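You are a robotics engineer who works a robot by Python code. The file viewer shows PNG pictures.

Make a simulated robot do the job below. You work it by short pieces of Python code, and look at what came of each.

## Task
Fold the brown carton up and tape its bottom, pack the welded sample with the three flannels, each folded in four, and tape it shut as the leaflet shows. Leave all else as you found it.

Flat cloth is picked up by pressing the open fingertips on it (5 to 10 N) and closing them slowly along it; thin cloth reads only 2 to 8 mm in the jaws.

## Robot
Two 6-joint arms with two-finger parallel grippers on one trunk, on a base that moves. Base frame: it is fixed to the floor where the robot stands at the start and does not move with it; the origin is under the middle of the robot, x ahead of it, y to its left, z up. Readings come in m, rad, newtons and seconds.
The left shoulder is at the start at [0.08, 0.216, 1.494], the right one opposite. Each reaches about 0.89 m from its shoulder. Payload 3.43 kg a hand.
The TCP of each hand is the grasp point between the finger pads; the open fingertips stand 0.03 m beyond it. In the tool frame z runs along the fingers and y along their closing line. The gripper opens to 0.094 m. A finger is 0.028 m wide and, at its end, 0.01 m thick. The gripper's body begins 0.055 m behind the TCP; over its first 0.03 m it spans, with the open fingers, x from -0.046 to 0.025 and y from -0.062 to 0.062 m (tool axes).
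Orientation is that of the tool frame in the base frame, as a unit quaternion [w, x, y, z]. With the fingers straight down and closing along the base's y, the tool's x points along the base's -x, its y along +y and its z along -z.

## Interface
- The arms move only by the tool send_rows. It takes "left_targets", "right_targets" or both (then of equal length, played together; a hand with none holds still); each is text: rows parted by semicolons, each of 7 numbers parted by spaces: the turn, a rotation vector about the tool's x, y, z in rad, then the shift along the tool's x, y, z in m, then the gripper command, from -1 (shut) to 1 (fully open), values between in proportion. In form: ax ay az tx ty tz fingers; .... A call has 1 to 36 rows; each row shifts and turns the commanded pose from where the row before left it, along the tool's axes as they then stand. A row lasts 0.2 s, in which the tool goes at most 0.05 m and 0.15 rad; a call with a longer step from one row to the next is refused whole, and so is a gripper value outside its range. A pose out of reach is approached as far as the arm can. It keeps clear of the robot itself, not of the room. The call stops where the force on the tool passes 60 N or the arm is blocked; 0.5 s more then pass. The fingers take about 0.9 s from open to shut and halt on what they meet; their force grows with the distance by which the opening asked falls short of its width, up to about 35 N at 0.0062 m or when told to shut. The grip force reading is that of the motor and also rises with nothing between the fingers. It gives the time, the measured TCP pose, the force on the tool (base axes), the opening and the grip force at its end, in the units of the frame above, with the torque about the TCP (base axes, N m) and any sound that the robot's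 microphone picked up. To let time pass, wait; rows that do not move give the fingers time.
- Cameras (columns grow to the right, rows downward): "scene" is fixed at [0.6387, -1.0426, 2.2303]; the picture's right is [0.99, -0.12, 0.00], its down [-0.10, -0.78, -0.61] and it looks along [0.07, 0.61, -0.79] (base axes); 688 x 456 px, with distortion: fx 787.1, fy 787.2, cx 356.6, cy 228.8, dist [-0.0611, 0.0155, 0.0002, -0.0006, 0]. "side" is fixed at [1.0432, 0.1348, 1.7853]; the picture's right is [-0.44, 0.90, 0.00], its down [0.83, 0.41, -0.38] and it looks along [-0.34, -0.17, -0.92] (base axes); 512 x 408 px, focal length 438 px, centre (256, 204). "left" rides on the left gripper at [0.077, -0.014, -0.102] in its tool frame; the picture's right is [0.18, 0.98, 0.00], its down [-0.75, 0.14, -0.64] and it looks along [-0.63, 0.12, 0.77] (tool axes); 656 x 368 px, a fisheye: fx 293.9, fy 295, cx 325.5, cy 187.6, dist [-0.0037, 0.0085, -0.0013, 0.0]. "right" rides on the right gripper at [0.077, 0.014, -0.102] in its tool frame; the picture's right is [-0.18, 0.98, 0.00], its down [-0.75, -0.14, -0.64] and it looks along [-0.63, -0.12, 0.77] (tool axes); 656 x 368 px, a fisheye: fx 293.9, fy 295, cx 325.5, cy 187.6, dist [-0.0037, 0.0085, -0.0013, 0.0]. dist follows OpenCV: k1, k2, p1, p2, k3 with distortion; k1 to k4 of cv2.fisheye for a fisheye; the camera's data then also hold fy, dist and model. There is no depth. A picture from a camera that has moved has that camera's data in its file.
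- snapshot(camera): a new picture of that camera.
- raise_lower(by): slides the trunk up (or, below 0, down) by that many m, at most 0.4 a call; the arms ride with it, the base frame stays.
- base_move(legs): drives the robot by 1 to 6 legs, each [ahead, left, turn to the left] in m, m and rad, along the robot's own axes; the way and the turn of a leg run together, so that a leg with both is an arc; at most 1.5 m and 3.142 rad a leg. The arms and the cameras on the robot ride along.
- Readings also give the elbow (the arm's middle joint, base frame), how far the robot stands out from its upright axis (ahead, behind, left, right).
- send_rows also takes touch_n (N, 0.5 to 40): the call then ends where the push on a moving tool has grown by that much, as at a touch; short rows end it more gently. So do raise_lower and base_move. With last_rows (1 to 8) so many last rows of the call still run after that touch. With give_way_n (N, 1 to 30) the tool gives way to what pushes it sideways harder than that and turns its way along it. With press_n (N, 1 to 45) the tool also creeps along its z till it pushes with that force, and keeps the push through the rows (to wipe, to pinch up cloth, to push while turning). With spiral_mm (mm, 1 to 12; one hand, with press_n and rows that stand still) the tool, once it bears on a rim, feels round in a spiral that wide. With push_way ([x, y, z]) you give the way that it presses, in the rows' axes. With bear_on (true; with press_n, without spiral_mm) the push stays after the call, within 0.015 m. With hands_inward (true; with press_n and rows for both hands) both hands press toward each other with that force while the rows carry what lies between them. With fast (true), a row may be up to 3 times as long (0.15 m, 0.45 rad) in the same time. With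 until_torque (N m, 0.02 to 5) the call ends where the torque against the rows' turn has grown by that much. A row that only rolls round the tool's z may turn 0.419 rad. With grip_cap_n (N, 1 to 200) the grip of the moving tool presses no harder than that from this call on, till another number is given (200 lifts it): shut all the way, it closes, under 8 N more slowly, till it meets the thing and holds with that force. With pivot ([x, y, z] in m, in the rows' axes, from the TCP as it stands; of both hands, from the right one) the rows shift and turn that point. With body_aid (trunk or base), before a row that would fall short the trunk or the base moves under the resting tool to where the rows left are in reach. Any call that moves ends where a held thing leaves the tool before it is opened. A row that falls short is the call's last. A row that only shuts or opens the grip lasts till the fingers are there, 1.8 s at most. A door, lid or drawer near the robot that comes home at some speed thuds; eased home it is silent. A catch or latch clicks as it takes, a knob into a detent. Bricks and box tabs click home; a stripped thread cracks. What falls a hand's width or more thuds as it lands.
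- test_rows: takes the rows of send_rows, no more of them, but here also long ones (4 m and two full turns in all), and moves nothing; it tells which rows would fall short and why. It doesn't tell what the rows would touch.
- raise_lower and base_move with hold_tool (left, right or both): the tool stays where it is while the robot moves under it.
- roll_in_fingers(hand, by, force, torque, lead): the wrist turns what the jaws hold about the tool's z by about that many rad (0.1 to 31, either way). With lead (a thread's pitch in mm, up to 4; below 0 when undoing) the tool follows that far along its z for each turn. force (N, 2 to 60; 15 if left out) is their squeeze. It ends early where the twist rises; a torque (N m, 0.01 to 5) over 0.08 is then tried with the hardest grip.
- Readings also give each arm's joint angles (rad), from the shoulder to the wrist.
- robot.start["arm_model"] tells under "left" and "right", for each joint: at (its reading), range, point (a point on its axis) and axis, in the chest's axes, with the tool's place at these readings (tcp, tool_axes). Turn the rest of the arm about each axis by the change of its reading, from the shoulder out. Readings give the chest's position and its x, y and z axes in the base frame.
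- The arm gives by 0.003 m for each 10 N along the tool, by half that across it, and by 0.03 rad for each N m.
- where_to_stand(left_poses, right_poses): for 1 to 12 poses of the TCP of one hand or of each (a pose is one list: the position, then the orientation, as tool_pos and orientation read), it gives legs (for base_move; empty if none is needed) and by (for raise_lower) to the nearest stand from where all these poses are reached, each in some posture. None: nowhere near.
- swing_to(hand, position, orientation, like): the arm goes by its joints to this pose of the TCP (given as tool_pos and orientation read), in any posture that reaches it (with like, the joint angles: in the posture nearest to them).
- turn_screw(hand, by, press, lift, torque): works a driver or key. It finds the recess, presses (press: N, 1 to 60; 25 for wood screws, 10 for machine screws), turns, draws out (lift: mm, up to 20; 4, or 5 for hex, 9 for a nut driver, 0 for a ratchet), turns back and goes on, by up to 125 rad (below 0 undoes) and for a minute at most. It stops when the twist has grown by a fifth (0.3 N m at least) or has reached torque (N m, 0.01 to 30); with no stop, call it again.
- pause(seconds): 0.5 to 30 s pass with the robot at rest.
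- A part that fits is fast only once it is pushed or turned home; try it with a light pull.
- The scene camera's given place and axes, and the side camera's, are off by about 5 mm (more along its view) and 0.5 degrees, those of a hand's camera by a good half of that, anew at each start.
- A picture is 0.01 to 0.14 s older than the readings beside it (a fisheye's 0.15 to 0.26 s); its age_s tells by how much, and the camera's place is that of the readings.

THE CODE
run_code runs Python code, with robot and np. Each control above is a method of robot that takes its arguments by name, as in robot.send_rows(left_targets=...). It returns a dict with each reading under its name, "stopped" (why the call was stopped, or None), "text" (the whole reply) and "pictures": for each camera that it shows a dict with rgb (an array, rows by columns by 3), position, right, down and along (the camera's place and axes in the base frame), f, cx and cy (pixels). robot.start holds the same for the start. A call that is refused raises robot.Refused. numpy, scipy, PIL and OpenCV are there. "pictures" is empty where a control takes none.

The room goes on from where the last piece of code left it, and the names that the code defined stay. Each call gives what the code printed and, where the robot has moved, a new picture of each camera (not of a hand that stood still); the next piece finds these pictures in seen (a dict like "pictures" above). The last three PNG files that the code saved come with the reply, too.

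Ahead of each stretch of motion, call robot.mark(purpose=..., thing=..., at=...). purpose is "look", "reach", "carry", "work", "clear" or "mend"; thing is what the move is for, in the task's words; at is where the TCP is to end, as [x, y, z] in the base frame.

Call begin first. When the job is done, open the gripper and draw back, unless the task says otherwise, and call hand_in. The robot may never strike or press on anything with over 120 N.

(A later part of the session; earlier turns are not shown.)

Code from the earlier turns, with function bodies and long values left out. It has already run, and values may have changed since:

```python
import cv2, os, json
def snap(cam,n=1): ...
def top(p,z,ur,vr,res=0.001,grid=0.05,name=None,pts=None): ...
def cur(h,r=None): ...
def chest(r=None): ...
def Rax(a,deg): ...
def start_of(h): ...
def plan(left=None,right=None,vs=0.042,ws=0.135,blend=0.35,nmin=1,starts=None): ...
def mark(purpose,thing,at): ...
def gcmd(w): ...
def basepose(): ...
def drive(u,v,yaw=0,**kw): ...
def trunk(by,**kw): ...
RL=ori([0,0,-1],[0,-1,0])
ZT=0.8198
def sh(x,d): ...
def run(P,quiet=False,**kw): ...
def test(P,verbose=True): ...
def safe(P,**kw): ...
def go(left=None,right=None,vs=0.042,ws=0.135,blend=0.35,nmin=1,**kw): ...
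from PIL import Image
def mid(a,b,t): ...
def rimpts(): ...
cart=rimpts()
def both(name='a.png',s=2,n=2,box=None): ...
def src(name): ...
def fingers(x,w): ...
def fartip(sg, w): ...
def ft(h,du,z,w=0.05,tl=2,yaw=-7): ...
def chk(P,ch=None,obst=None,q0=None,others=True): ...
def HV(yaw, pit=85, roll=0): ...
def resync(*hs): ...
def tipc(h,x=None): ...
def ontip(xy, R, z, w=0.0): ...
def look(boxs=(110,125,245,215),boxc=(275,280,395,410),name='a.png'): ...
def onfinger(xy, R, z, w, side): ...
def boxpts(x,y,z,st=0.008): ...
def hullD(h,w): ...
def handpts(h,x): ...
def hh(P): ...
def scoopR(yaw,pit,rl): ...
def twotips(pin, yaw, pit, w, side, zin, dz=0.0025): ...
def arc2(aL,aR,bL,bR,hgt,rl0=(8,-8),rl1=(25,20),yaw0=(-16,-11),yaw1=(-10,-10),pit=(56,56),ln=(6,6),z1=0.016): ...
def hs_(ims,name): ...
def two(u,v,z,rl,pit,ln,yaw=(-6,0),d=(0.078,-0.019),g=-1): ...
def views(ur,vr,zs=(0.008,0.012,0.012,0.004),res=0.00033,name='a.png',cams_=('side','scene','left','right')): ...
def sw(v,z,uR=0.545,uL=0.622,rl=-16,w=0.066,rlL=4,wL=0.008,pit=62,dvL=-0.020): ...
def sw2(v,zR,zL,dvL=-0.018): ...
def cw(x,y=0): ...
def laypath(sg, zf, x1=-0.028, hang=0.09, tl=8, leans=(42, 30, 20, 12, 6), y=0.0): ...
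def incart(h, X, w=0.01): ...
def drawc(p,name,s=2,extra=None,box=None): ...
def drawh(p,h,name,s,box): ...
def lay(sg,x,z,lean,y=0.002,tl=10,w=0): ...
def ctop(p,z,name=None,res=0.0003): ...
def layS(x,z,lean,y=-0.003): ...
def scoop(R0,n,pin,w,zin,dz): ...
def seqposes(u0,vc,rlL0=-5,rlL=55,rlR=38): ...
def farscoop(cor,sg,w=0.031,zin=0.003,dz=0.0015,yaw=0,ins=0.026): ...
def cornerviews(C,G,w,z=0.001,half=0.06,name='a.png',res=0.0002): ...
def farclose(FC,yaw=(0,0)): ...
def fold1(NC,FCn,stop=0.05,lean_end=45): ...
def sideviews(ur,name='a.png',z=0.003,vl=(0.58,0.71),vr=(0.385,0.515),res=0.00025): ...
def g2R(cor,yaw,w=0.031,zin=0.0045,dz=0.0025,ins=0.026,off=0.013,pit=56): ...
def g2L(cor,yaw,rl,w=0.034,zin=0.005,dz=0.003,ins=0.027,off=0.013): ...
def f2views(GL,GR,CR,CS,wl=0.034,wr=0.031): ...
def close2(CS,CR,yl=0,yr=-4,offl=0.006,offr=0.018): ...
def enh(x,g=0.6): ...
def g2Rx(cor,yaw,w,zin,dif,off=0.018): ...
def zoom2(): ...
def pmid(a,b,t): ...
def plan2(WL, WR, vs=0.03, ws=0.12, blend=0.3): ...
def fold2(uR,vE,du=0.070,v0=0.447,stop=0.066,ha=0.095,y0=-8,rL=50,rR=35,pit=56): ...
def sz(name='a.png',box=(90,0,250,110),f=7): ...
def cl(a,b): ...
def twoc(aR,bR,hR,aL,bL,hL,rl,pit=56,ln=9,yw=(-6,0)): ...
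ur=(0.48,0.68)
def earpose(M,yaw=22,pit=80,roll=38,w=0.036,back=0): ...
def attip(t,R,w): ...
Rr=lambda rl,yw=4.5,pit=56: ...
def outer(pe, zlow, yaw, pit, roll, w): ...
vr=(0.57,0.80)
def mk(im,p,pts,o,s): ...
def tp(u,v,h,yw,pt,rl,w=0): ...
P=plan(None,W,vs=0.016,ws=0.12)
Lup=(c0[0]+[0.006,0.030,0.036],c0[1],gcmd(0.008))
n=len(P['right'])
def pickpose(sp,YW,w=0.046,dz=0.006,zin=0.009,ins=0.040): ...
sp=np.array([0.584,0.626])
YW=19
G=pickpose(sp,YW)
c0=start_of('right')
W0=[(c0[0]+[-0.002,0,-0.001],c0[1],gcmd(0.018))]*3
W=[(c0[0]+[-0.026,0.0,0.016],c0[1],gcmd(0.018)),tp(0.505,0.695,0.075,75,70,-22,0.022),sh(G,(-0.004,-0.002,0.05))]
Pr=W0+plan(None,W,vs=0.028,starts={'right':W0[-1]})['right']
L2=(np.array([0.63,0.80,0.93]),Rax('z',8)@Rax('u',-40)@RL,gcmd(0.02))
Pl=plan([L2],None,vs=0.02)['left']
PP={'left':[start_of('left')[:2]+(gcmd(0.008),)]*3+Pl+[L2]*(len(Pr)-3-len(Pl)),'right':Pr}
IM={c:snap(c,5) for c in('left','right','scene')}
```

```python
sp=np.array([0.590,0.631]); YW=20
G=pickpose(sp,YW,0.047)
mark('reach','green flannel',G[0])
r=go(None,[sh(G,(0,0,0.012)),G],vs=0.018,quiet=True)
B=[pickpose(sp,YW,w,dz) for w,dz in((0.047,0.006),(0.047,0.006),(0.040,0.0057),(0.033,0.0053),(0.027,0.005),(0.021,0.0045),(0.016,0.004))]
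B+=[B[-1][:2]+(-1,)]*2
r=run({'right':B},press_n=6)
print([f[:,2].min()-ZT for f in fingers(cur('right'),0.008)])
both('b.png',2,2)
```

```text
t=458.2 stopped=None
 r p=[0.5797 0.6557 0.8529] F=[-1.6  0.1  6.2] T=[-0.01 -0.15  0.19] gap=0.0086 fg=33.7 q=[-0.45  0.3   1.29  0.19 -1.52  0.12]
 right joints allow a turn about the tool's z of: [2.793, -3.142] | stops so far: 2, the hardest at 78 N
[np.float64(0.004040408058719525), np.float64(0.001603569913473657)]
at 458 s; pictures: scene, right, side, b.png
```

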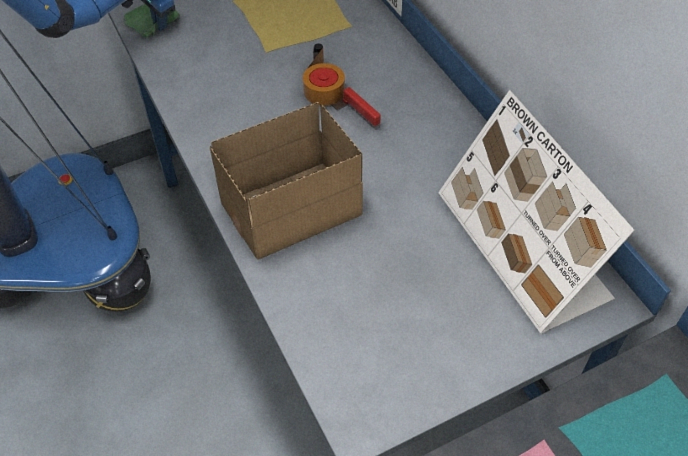

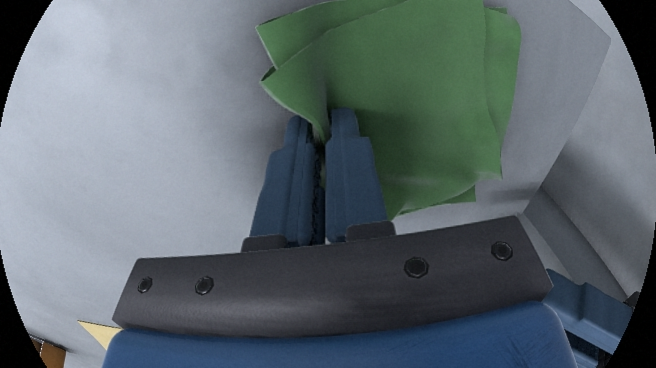

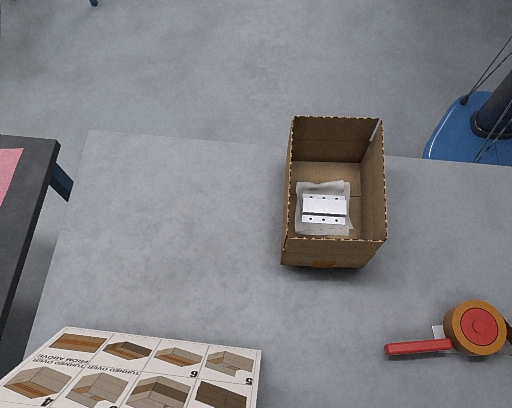

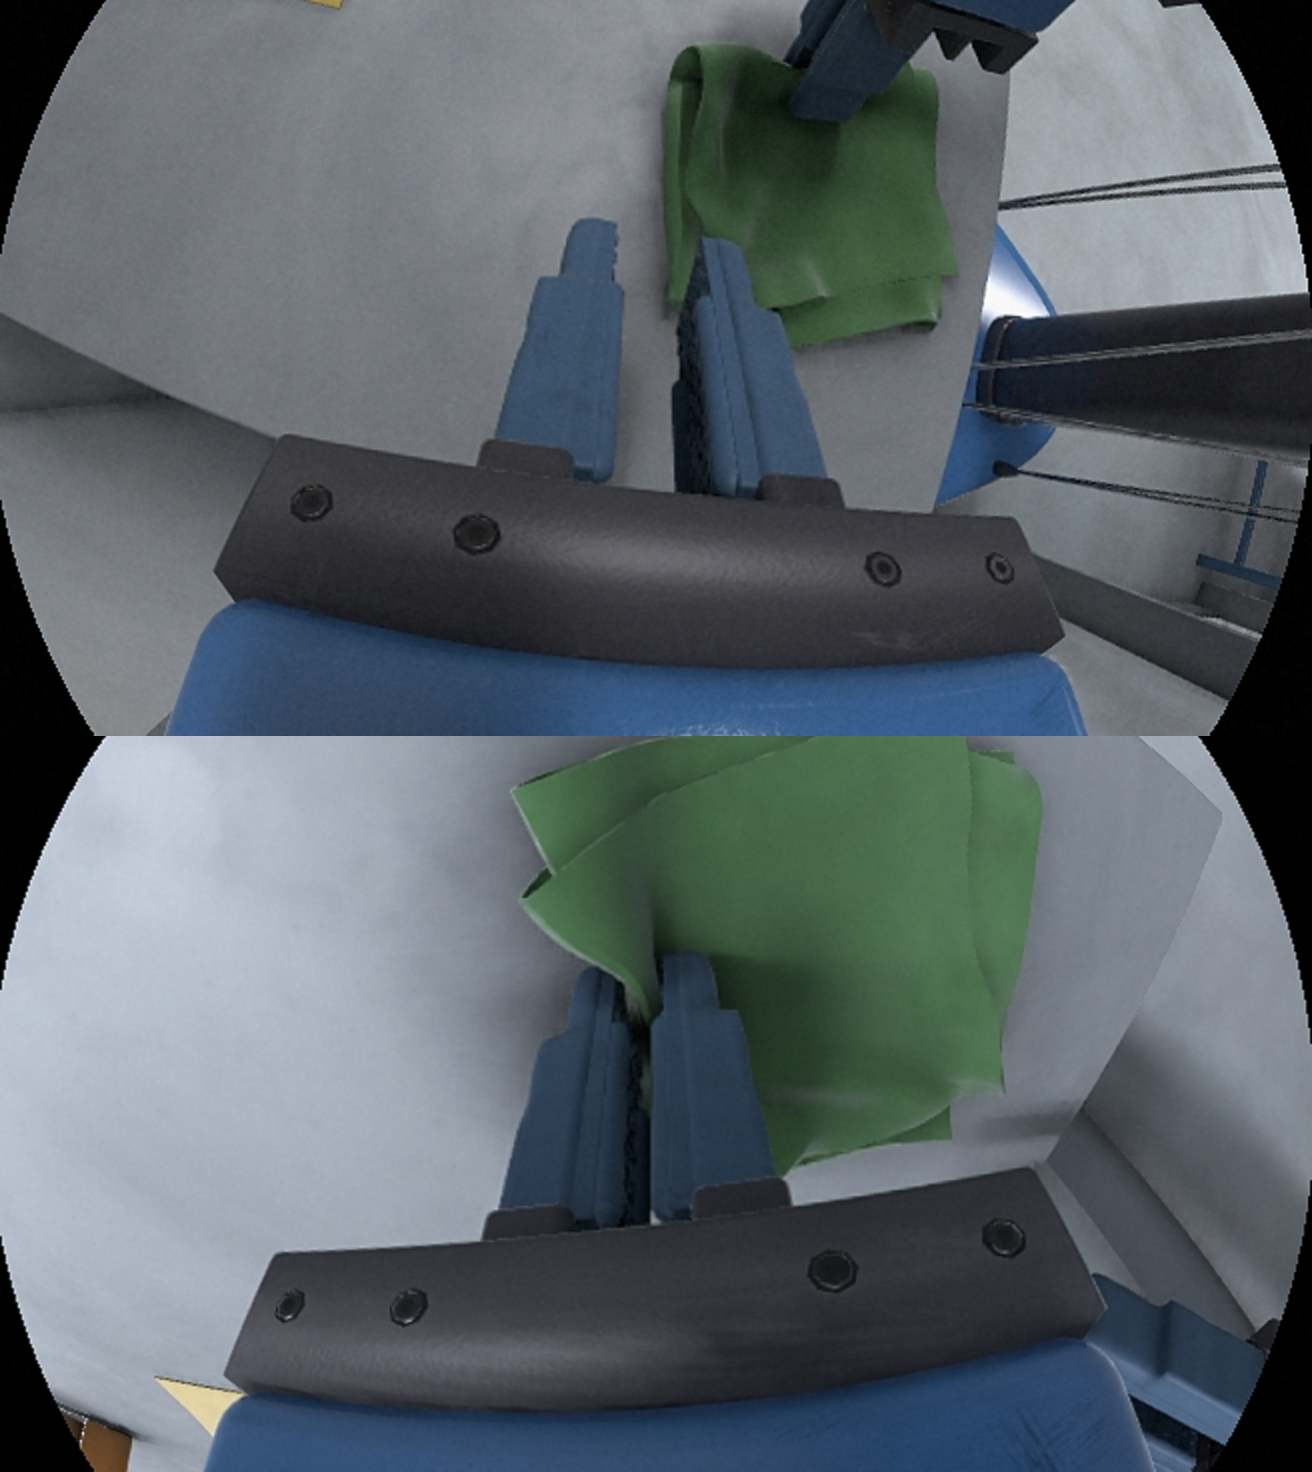

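```python
resync('right'); t0=tipc('right'); R0=cur('right')[1]; b=basepose(); print(b,chest()[0],t0)
L0=lay(-1,0.052,0.305,36)
Bc=(0.16,-0.065)
off=np.array([b[0][0]-Bc[0],b[0][1]-Bc[1],chest()[0][2]-1.49])
Lc=(L0[0]+off,L0[1],-1); print(Lc[0])
dv=Rax('z',YW)@[0,1,0]
W=[attip(t0+dv*0.012+[0,0,0.035],R0,0),attip(t0+dv*0.040+[0,0,0.085],HV(15,80,4),0),attip(t0+dv*0.045+[0,0,0.135],HV(5,72,4),0),attip([0.59,0.645,ZT+0.19],mid(HV(5,72,4),Lc[1],0.4),0),Lc]
P=plan(None,W,vs=0.028,ws=0.125); chk(P,chest(),cart); print(len(P['right']),hh({'left':[cur('left')+(gcmd(0.02),)]*len(P['right']),'right':P['right']}).min()); print(test(P))
```

```text
(array([0.0868, 0.6203]), np.float64(0.015511929627082088)) [0.0897 0.6198 1.4197] [0.579  0.6617 0.8235]
[0.5936 0.5629 1.0862]
right mar [1.19 1.23 0.33 2.67 0.28 1.04]  min|q6| 1.55 maxdq 0.11 Dmax 0.584 end [-0.38  0.08  2.23 -0.08 -1.67  1.96] | carton 0.473@20 mast 0.061 lowest 0.0115
arms 0.042@5 of 21 (end 0.189)
21 0.053
TEST: every row is in reach
True
at 458 s; pictures: scene, side
```

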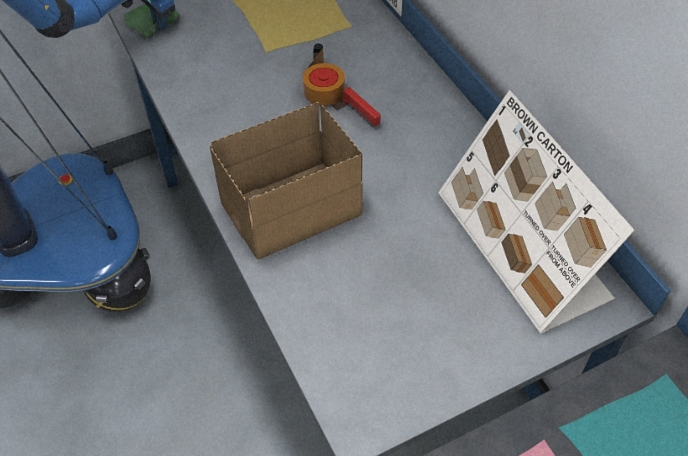

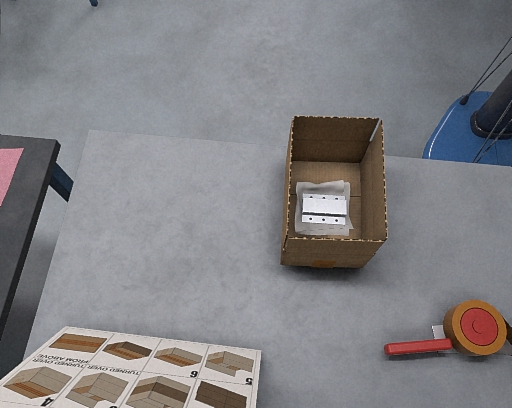

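```python
mark('carry','green flannel',lay(-1,-0.036,0.04,2)[0])
r=run(P)
r=trunk(1.49-chest()[0][2])
IM={c:snap(c,5) for c in('left','right','scene')}
both('b.png',2,2); sz('c.png',(90,0,290,110),6)
```

```text
t=462.8 stopped=None
 r p=[0.5943 0.5618 1.0842] F=[-1.4  1.2 -0.4] T=[-0.09 -0.27  0.03] gap=0.0035 fg=15.7 q=[-0.38  0.08  2.23 -0.08 -1.67  1.97] dev=[ 0.6 -1.1 -2. ] 0.006
 right joints allow a turn about the tool's z of: [1.047, -4.887] | stops so far: 2, the hardest at 78 N
t=464.3 stopped=None
 l p=[0.6301 0.8005 1.0009] F=[ 0.   0.6 -0.2] T=[-0.19  0.22  0.16] gap=0.0186 fg=0.0 q=[ 0.19  0.28  1.43  0.7  -1.72  1.61]
 r p=[0.5935 0.562  1.1537] F=[-0.5 -0.4  0.6] T=[0.29 0.09 0.15] gap=0.0035 fg=15.3 q=[-0.38  0.08  2.23 -0.08 -1.67  1.97]
 stops so far: 2, the hardest at 78 N
chest [0.0902 0.6199 1.4899]
at 466 s; pictures: scene, right, left, side, b.png, c.png
```

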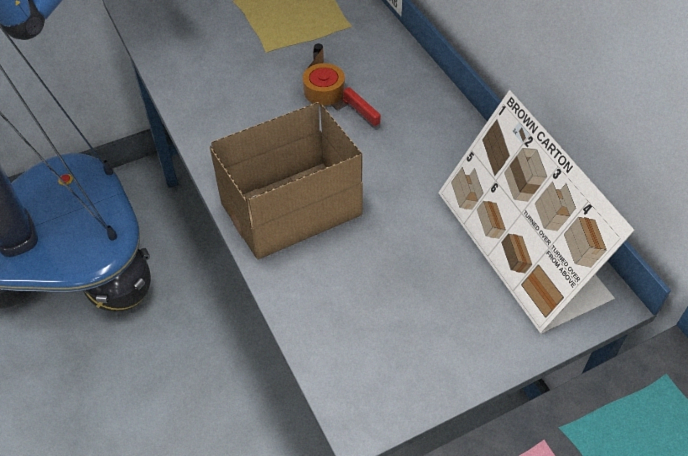

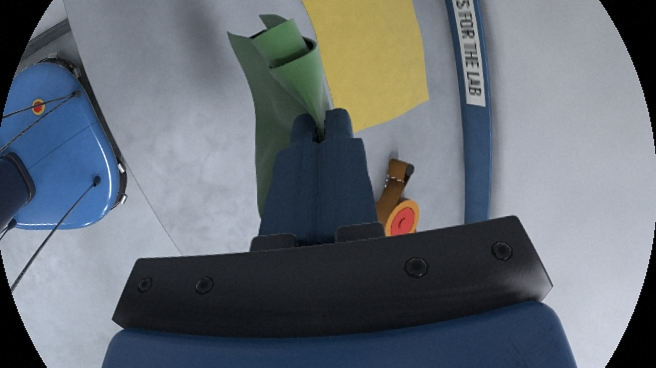

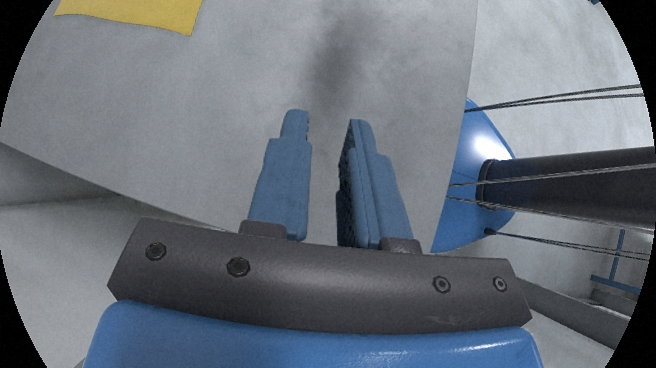

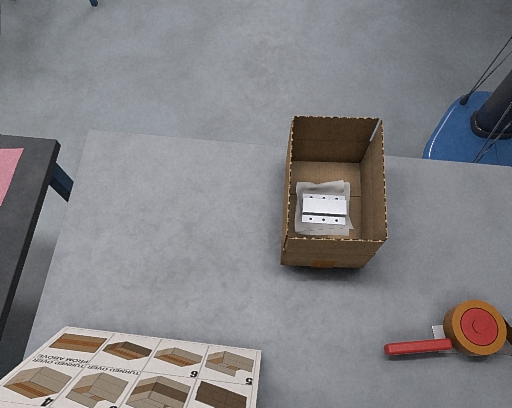

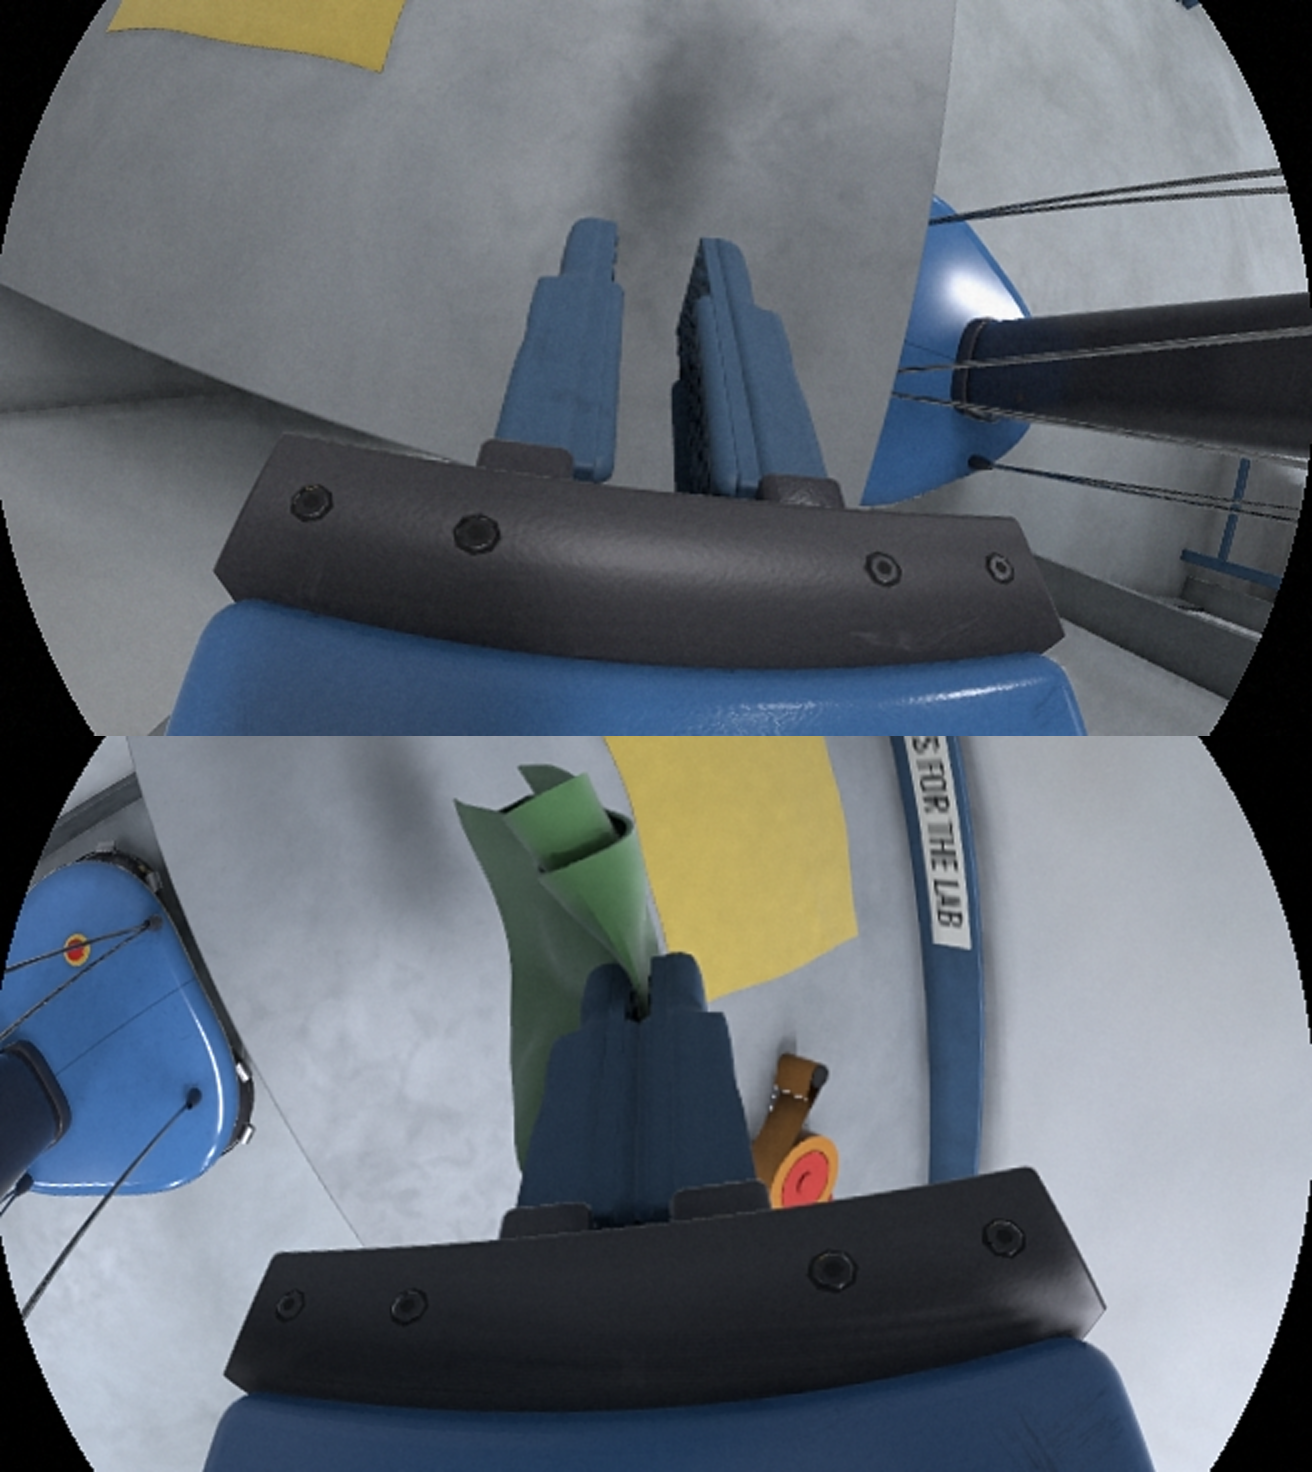

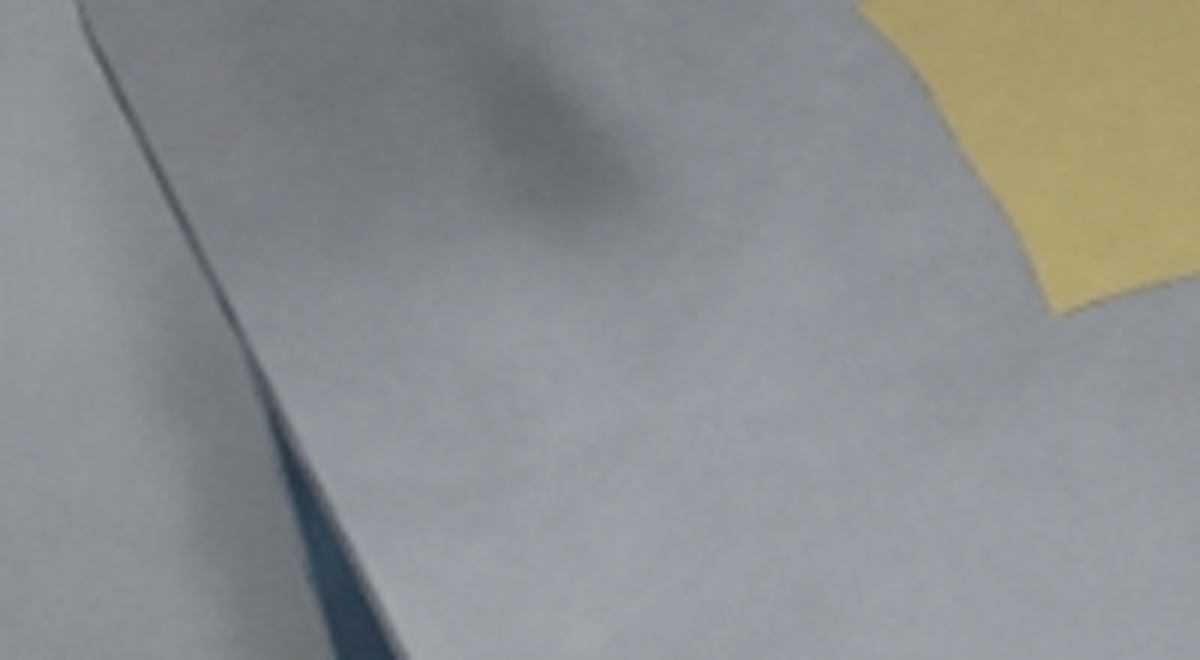

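```python
r=go(None,[sh(start_of('right')[:2]+(-1,),(0.004,0,0.032))],vs=0.02,quiet=True)
r=drive(0.16,-0.065,0.0155)
IM={c:snap(c,5) for c in('left','right','scene','side')}
A=cv2.resize(IM['side']['rgb'][60:300,230:430],None,fx=4,fy=4,interpolation=cv2.INTER_CUBIC)
B=cv2.resize(IM['scene']['rgb'][30:270,180:380],None,fx=4,fy=4,interpolation=cv2.INTER_CUBIC)
hs_([A,B],'a.png'); both('b.png',2,2)
```

```text
t=471.4 stopped=None
 l p=[0.7063 0.0996 1.0014] F=[-0.2 -0.8  0.2] T=[0.01 0.15 0.14] gap=0.0186 fg=0.1 q=[ 0.19  0.28  1.43  0.7  -1.72  1.61]
 r p=[ 0.6763 -0.1392  1.1858] F=[-0.1  1.1  0. ] T=[-0.1   0.21 -0.08] gap=0.0035 fg=15.7 q=[-0.37  0.15  2.27 -0.08 -1.77  1.96]
 stops so far: 2, the hardest at 78 N
base (array([ 0.1664, -0.0847]), np.float64(0.0285119296270821)) [ 0.1685 -0.0873  1.4899]
at 471 s; pictures: scene, right, left, side, a.png, b.png
```

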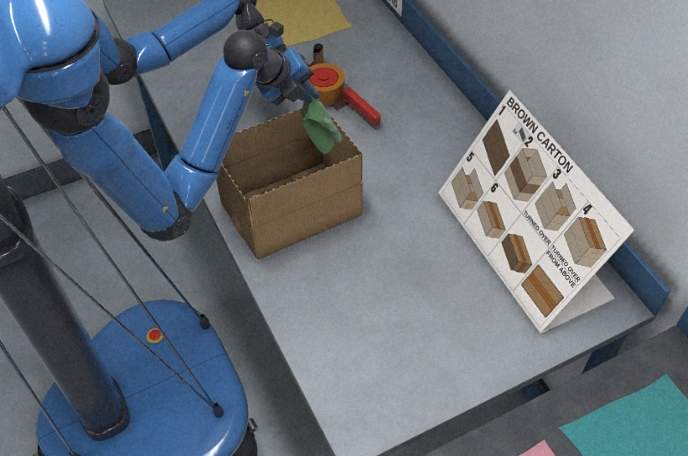

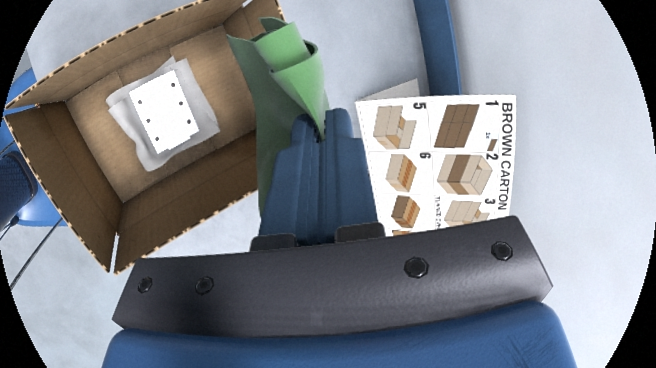

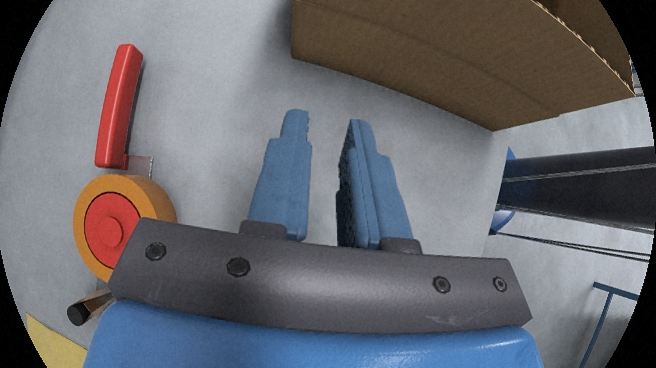

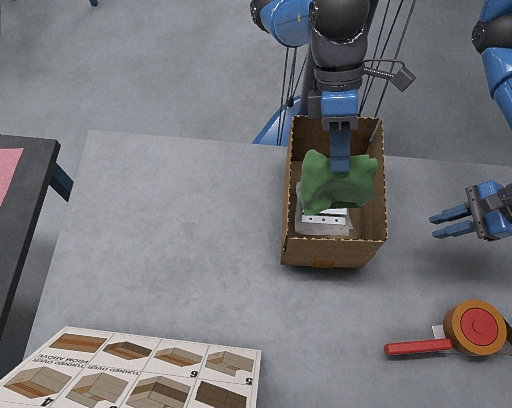

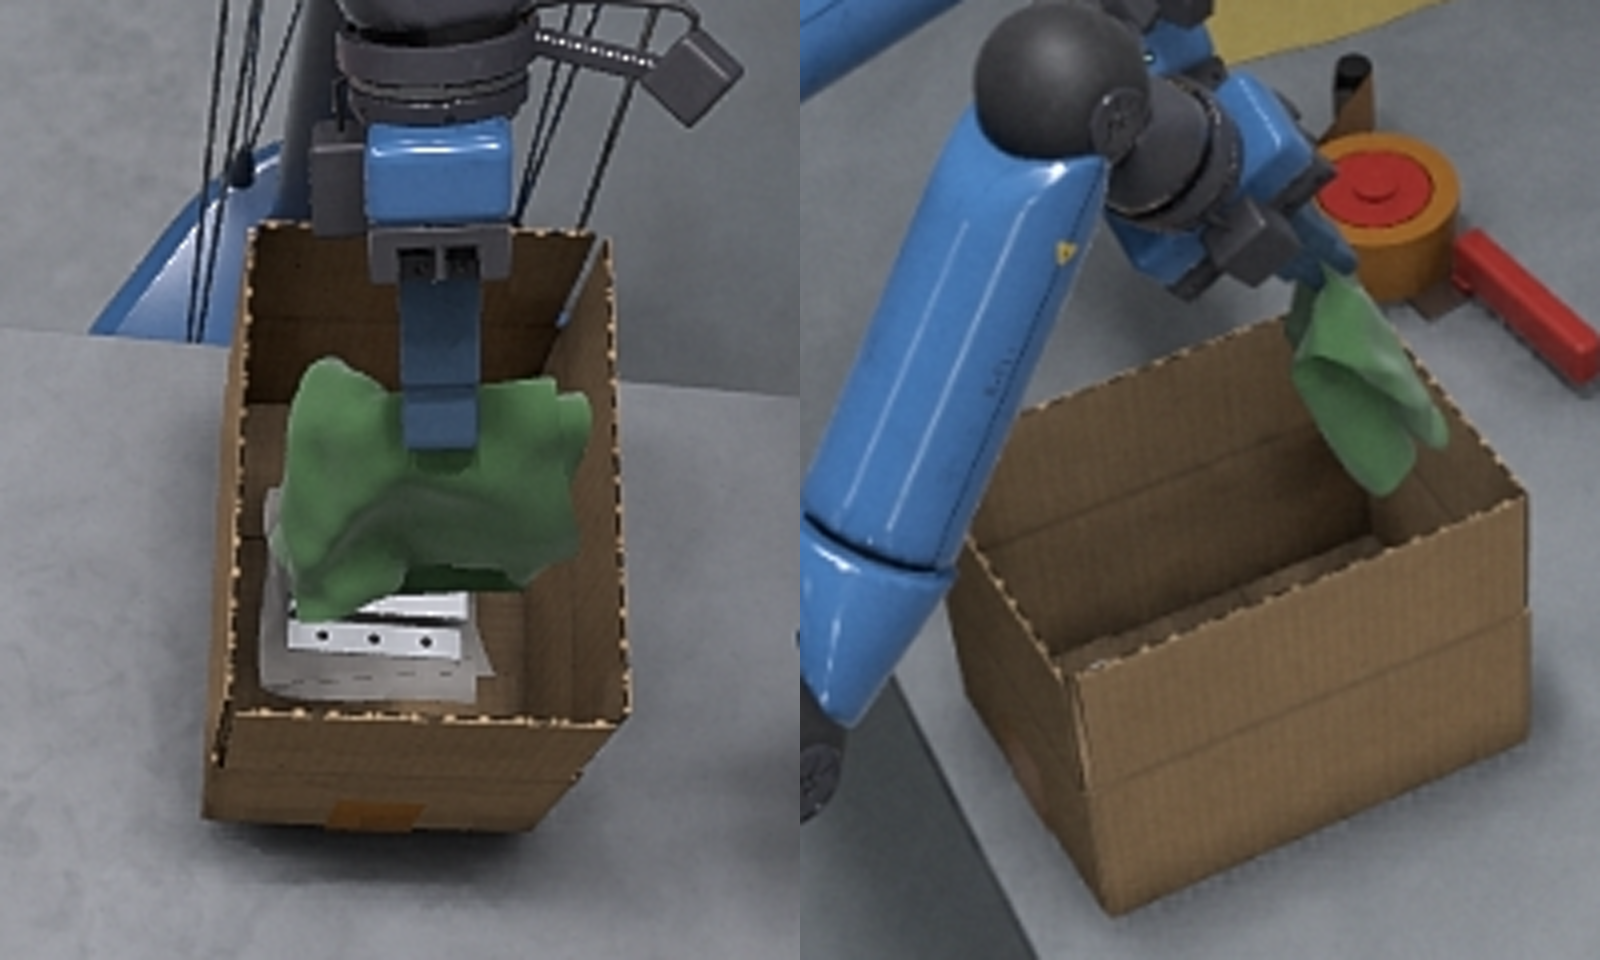

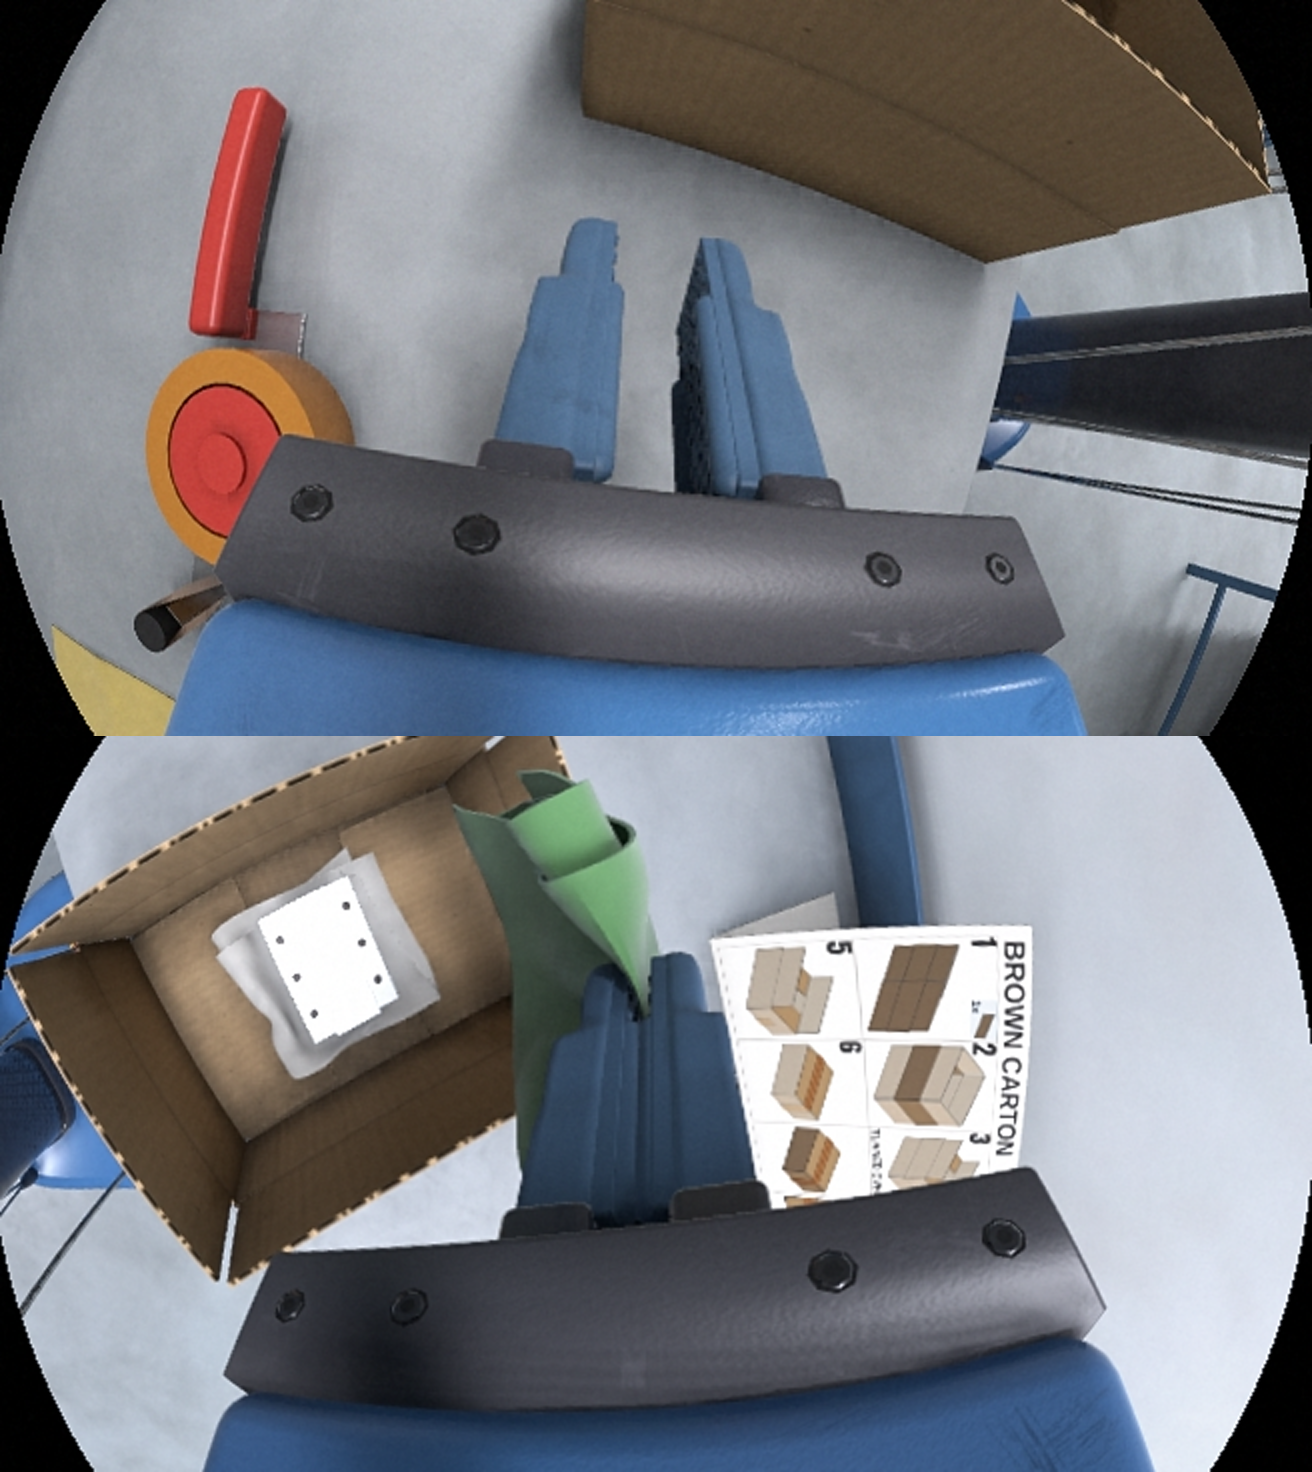

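```python
drawc(IM['right'],'a.png')
ctop(IM['right'],0.014,'b.png')
LP=[lay(-1,x,z,l) for x,z,l in((0.046,0.28,33),(0.046,0.22,27),(0.062,0.146,18),(0.064,0.114,15),(0.036,0.098,13),(0.0,0.072,9),(-0.036,0.040,2))]
P=plan(None,LP,vs=0.022); chk(P,chest(),cart); print(len(P['right']),incart('right',P['right'])); print(test(P))
```

```text
right mar [1.45 1.17 0.31 2.71 0.25 0.99]  min|q6| 1.46 maxdq 0.09 Dmax 0.537 end [-0.37  0.02  1.56  0.15 -1.48  1.94] | carton 0.004@17 mast 0.076 lowest 0.0401
arms 0.125@9 of 18 (end 0.132)
18 [0.036 0.025 0.016 0.   ]
TEST: every row is in reach
True
at 471 s; pictures: scene, side, a.png, b.png
```

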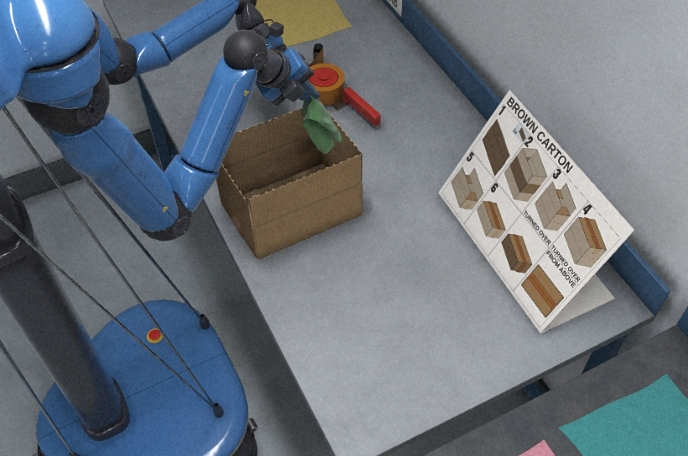

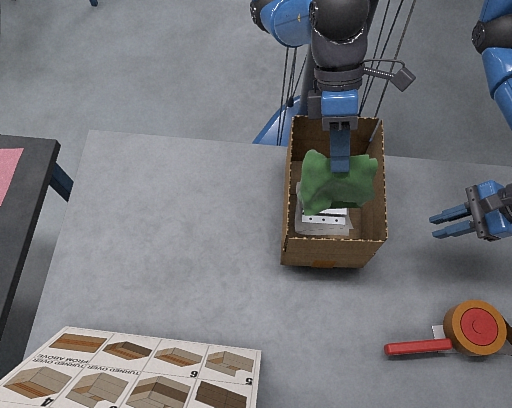

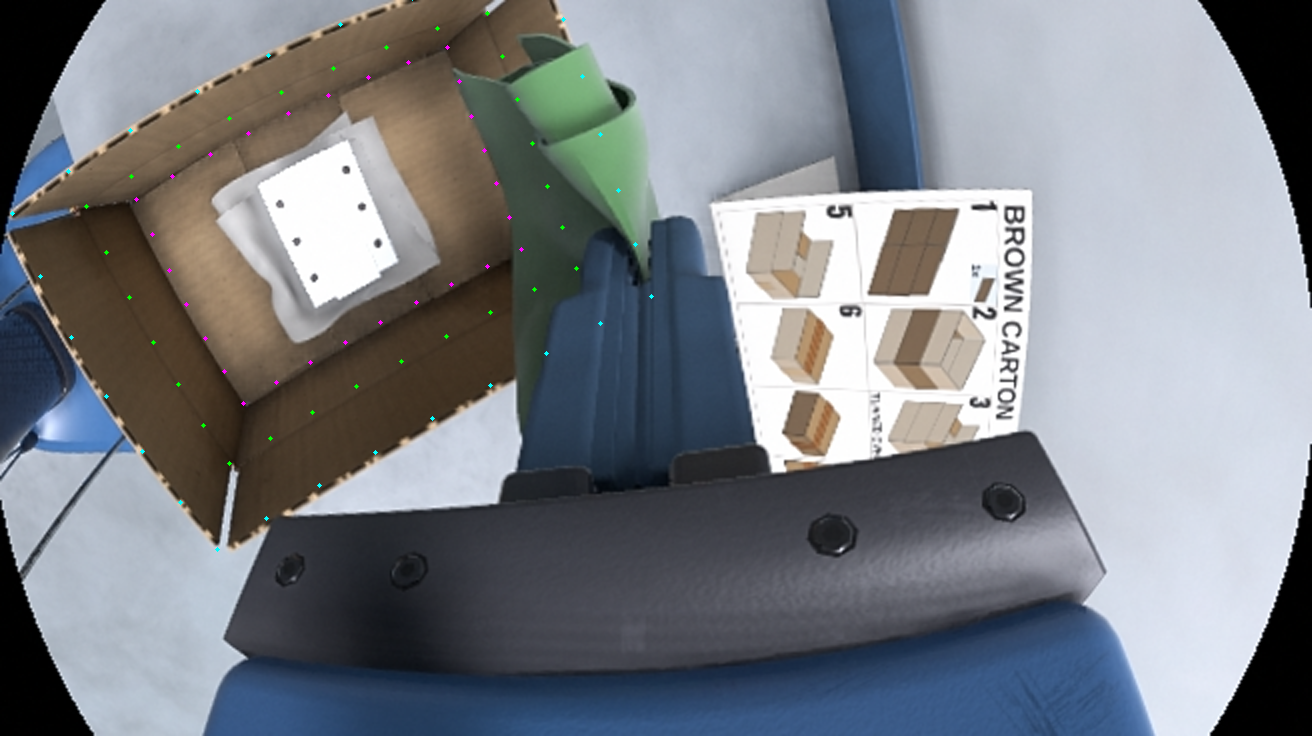

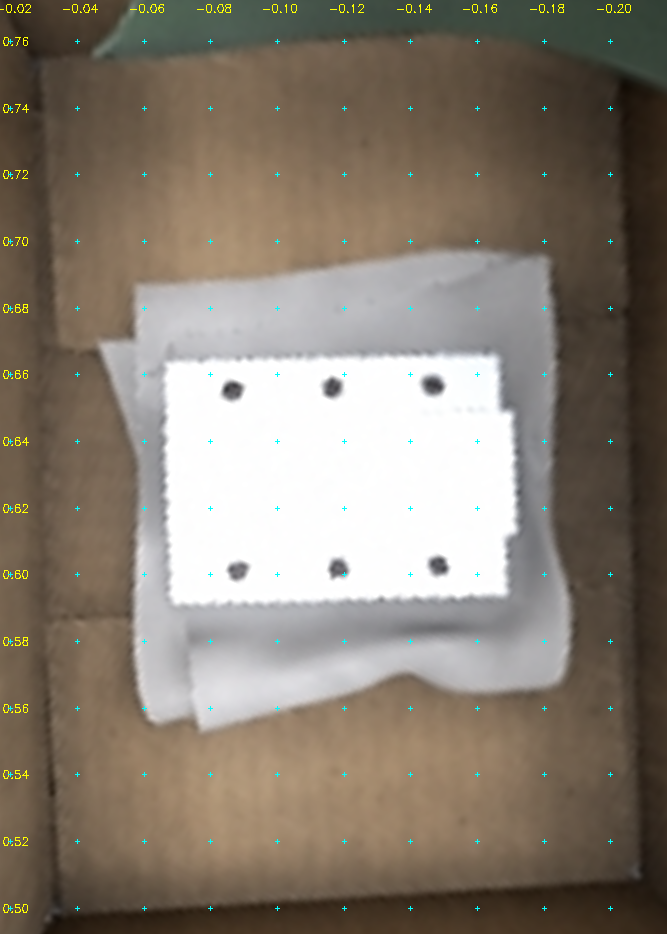

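```python
LP=[lay(-1,x,z,l,y=-0.001) for x,z,l in((0.046,0.28,33),(0.046,0.22,27),(0.062,0.146,18),(0.064,0.114,15),(0.036,0.098,13),(0.0,0.072,9),(-0.034,0.042,2))]
P=plan(None,LP,vs=0.020); print(incart('right',P['right']))
r=run(P)
IM={c:snap(c,5) for c in('right','side')}
A=cv2.resize(IM['side']['rgb'][100:280,260:410],None,fx=5,fy=5,interpolation=cv2.INTER_CUBIC)
Image.fromarray(A).save('a.png'); drawc(IM['right'],'b.png'); ctop(IM['right'],0.025,'c.png')
```

```text
[0.039 0.027 0.013 0.003]
t=476.0 stopped=None
 r p=[ 0.5971 -0.121   0.8939] F=[0.1 1.7 0.7] T=[-0.21  0.22  0.21] gap=0.0032 fg=35.0 q=[-0.37  0.03  1.56  0.16 -1.49  1.94] dev=[-0.3  1.  -0. ] 0.008
 right joints allow a turn about the tool's z of: [1.047, -4.887] | stops so far: 2, the hardest at 78 N
at 477 s; pictures: scene, right, side, a.png, b.png, c.png
```

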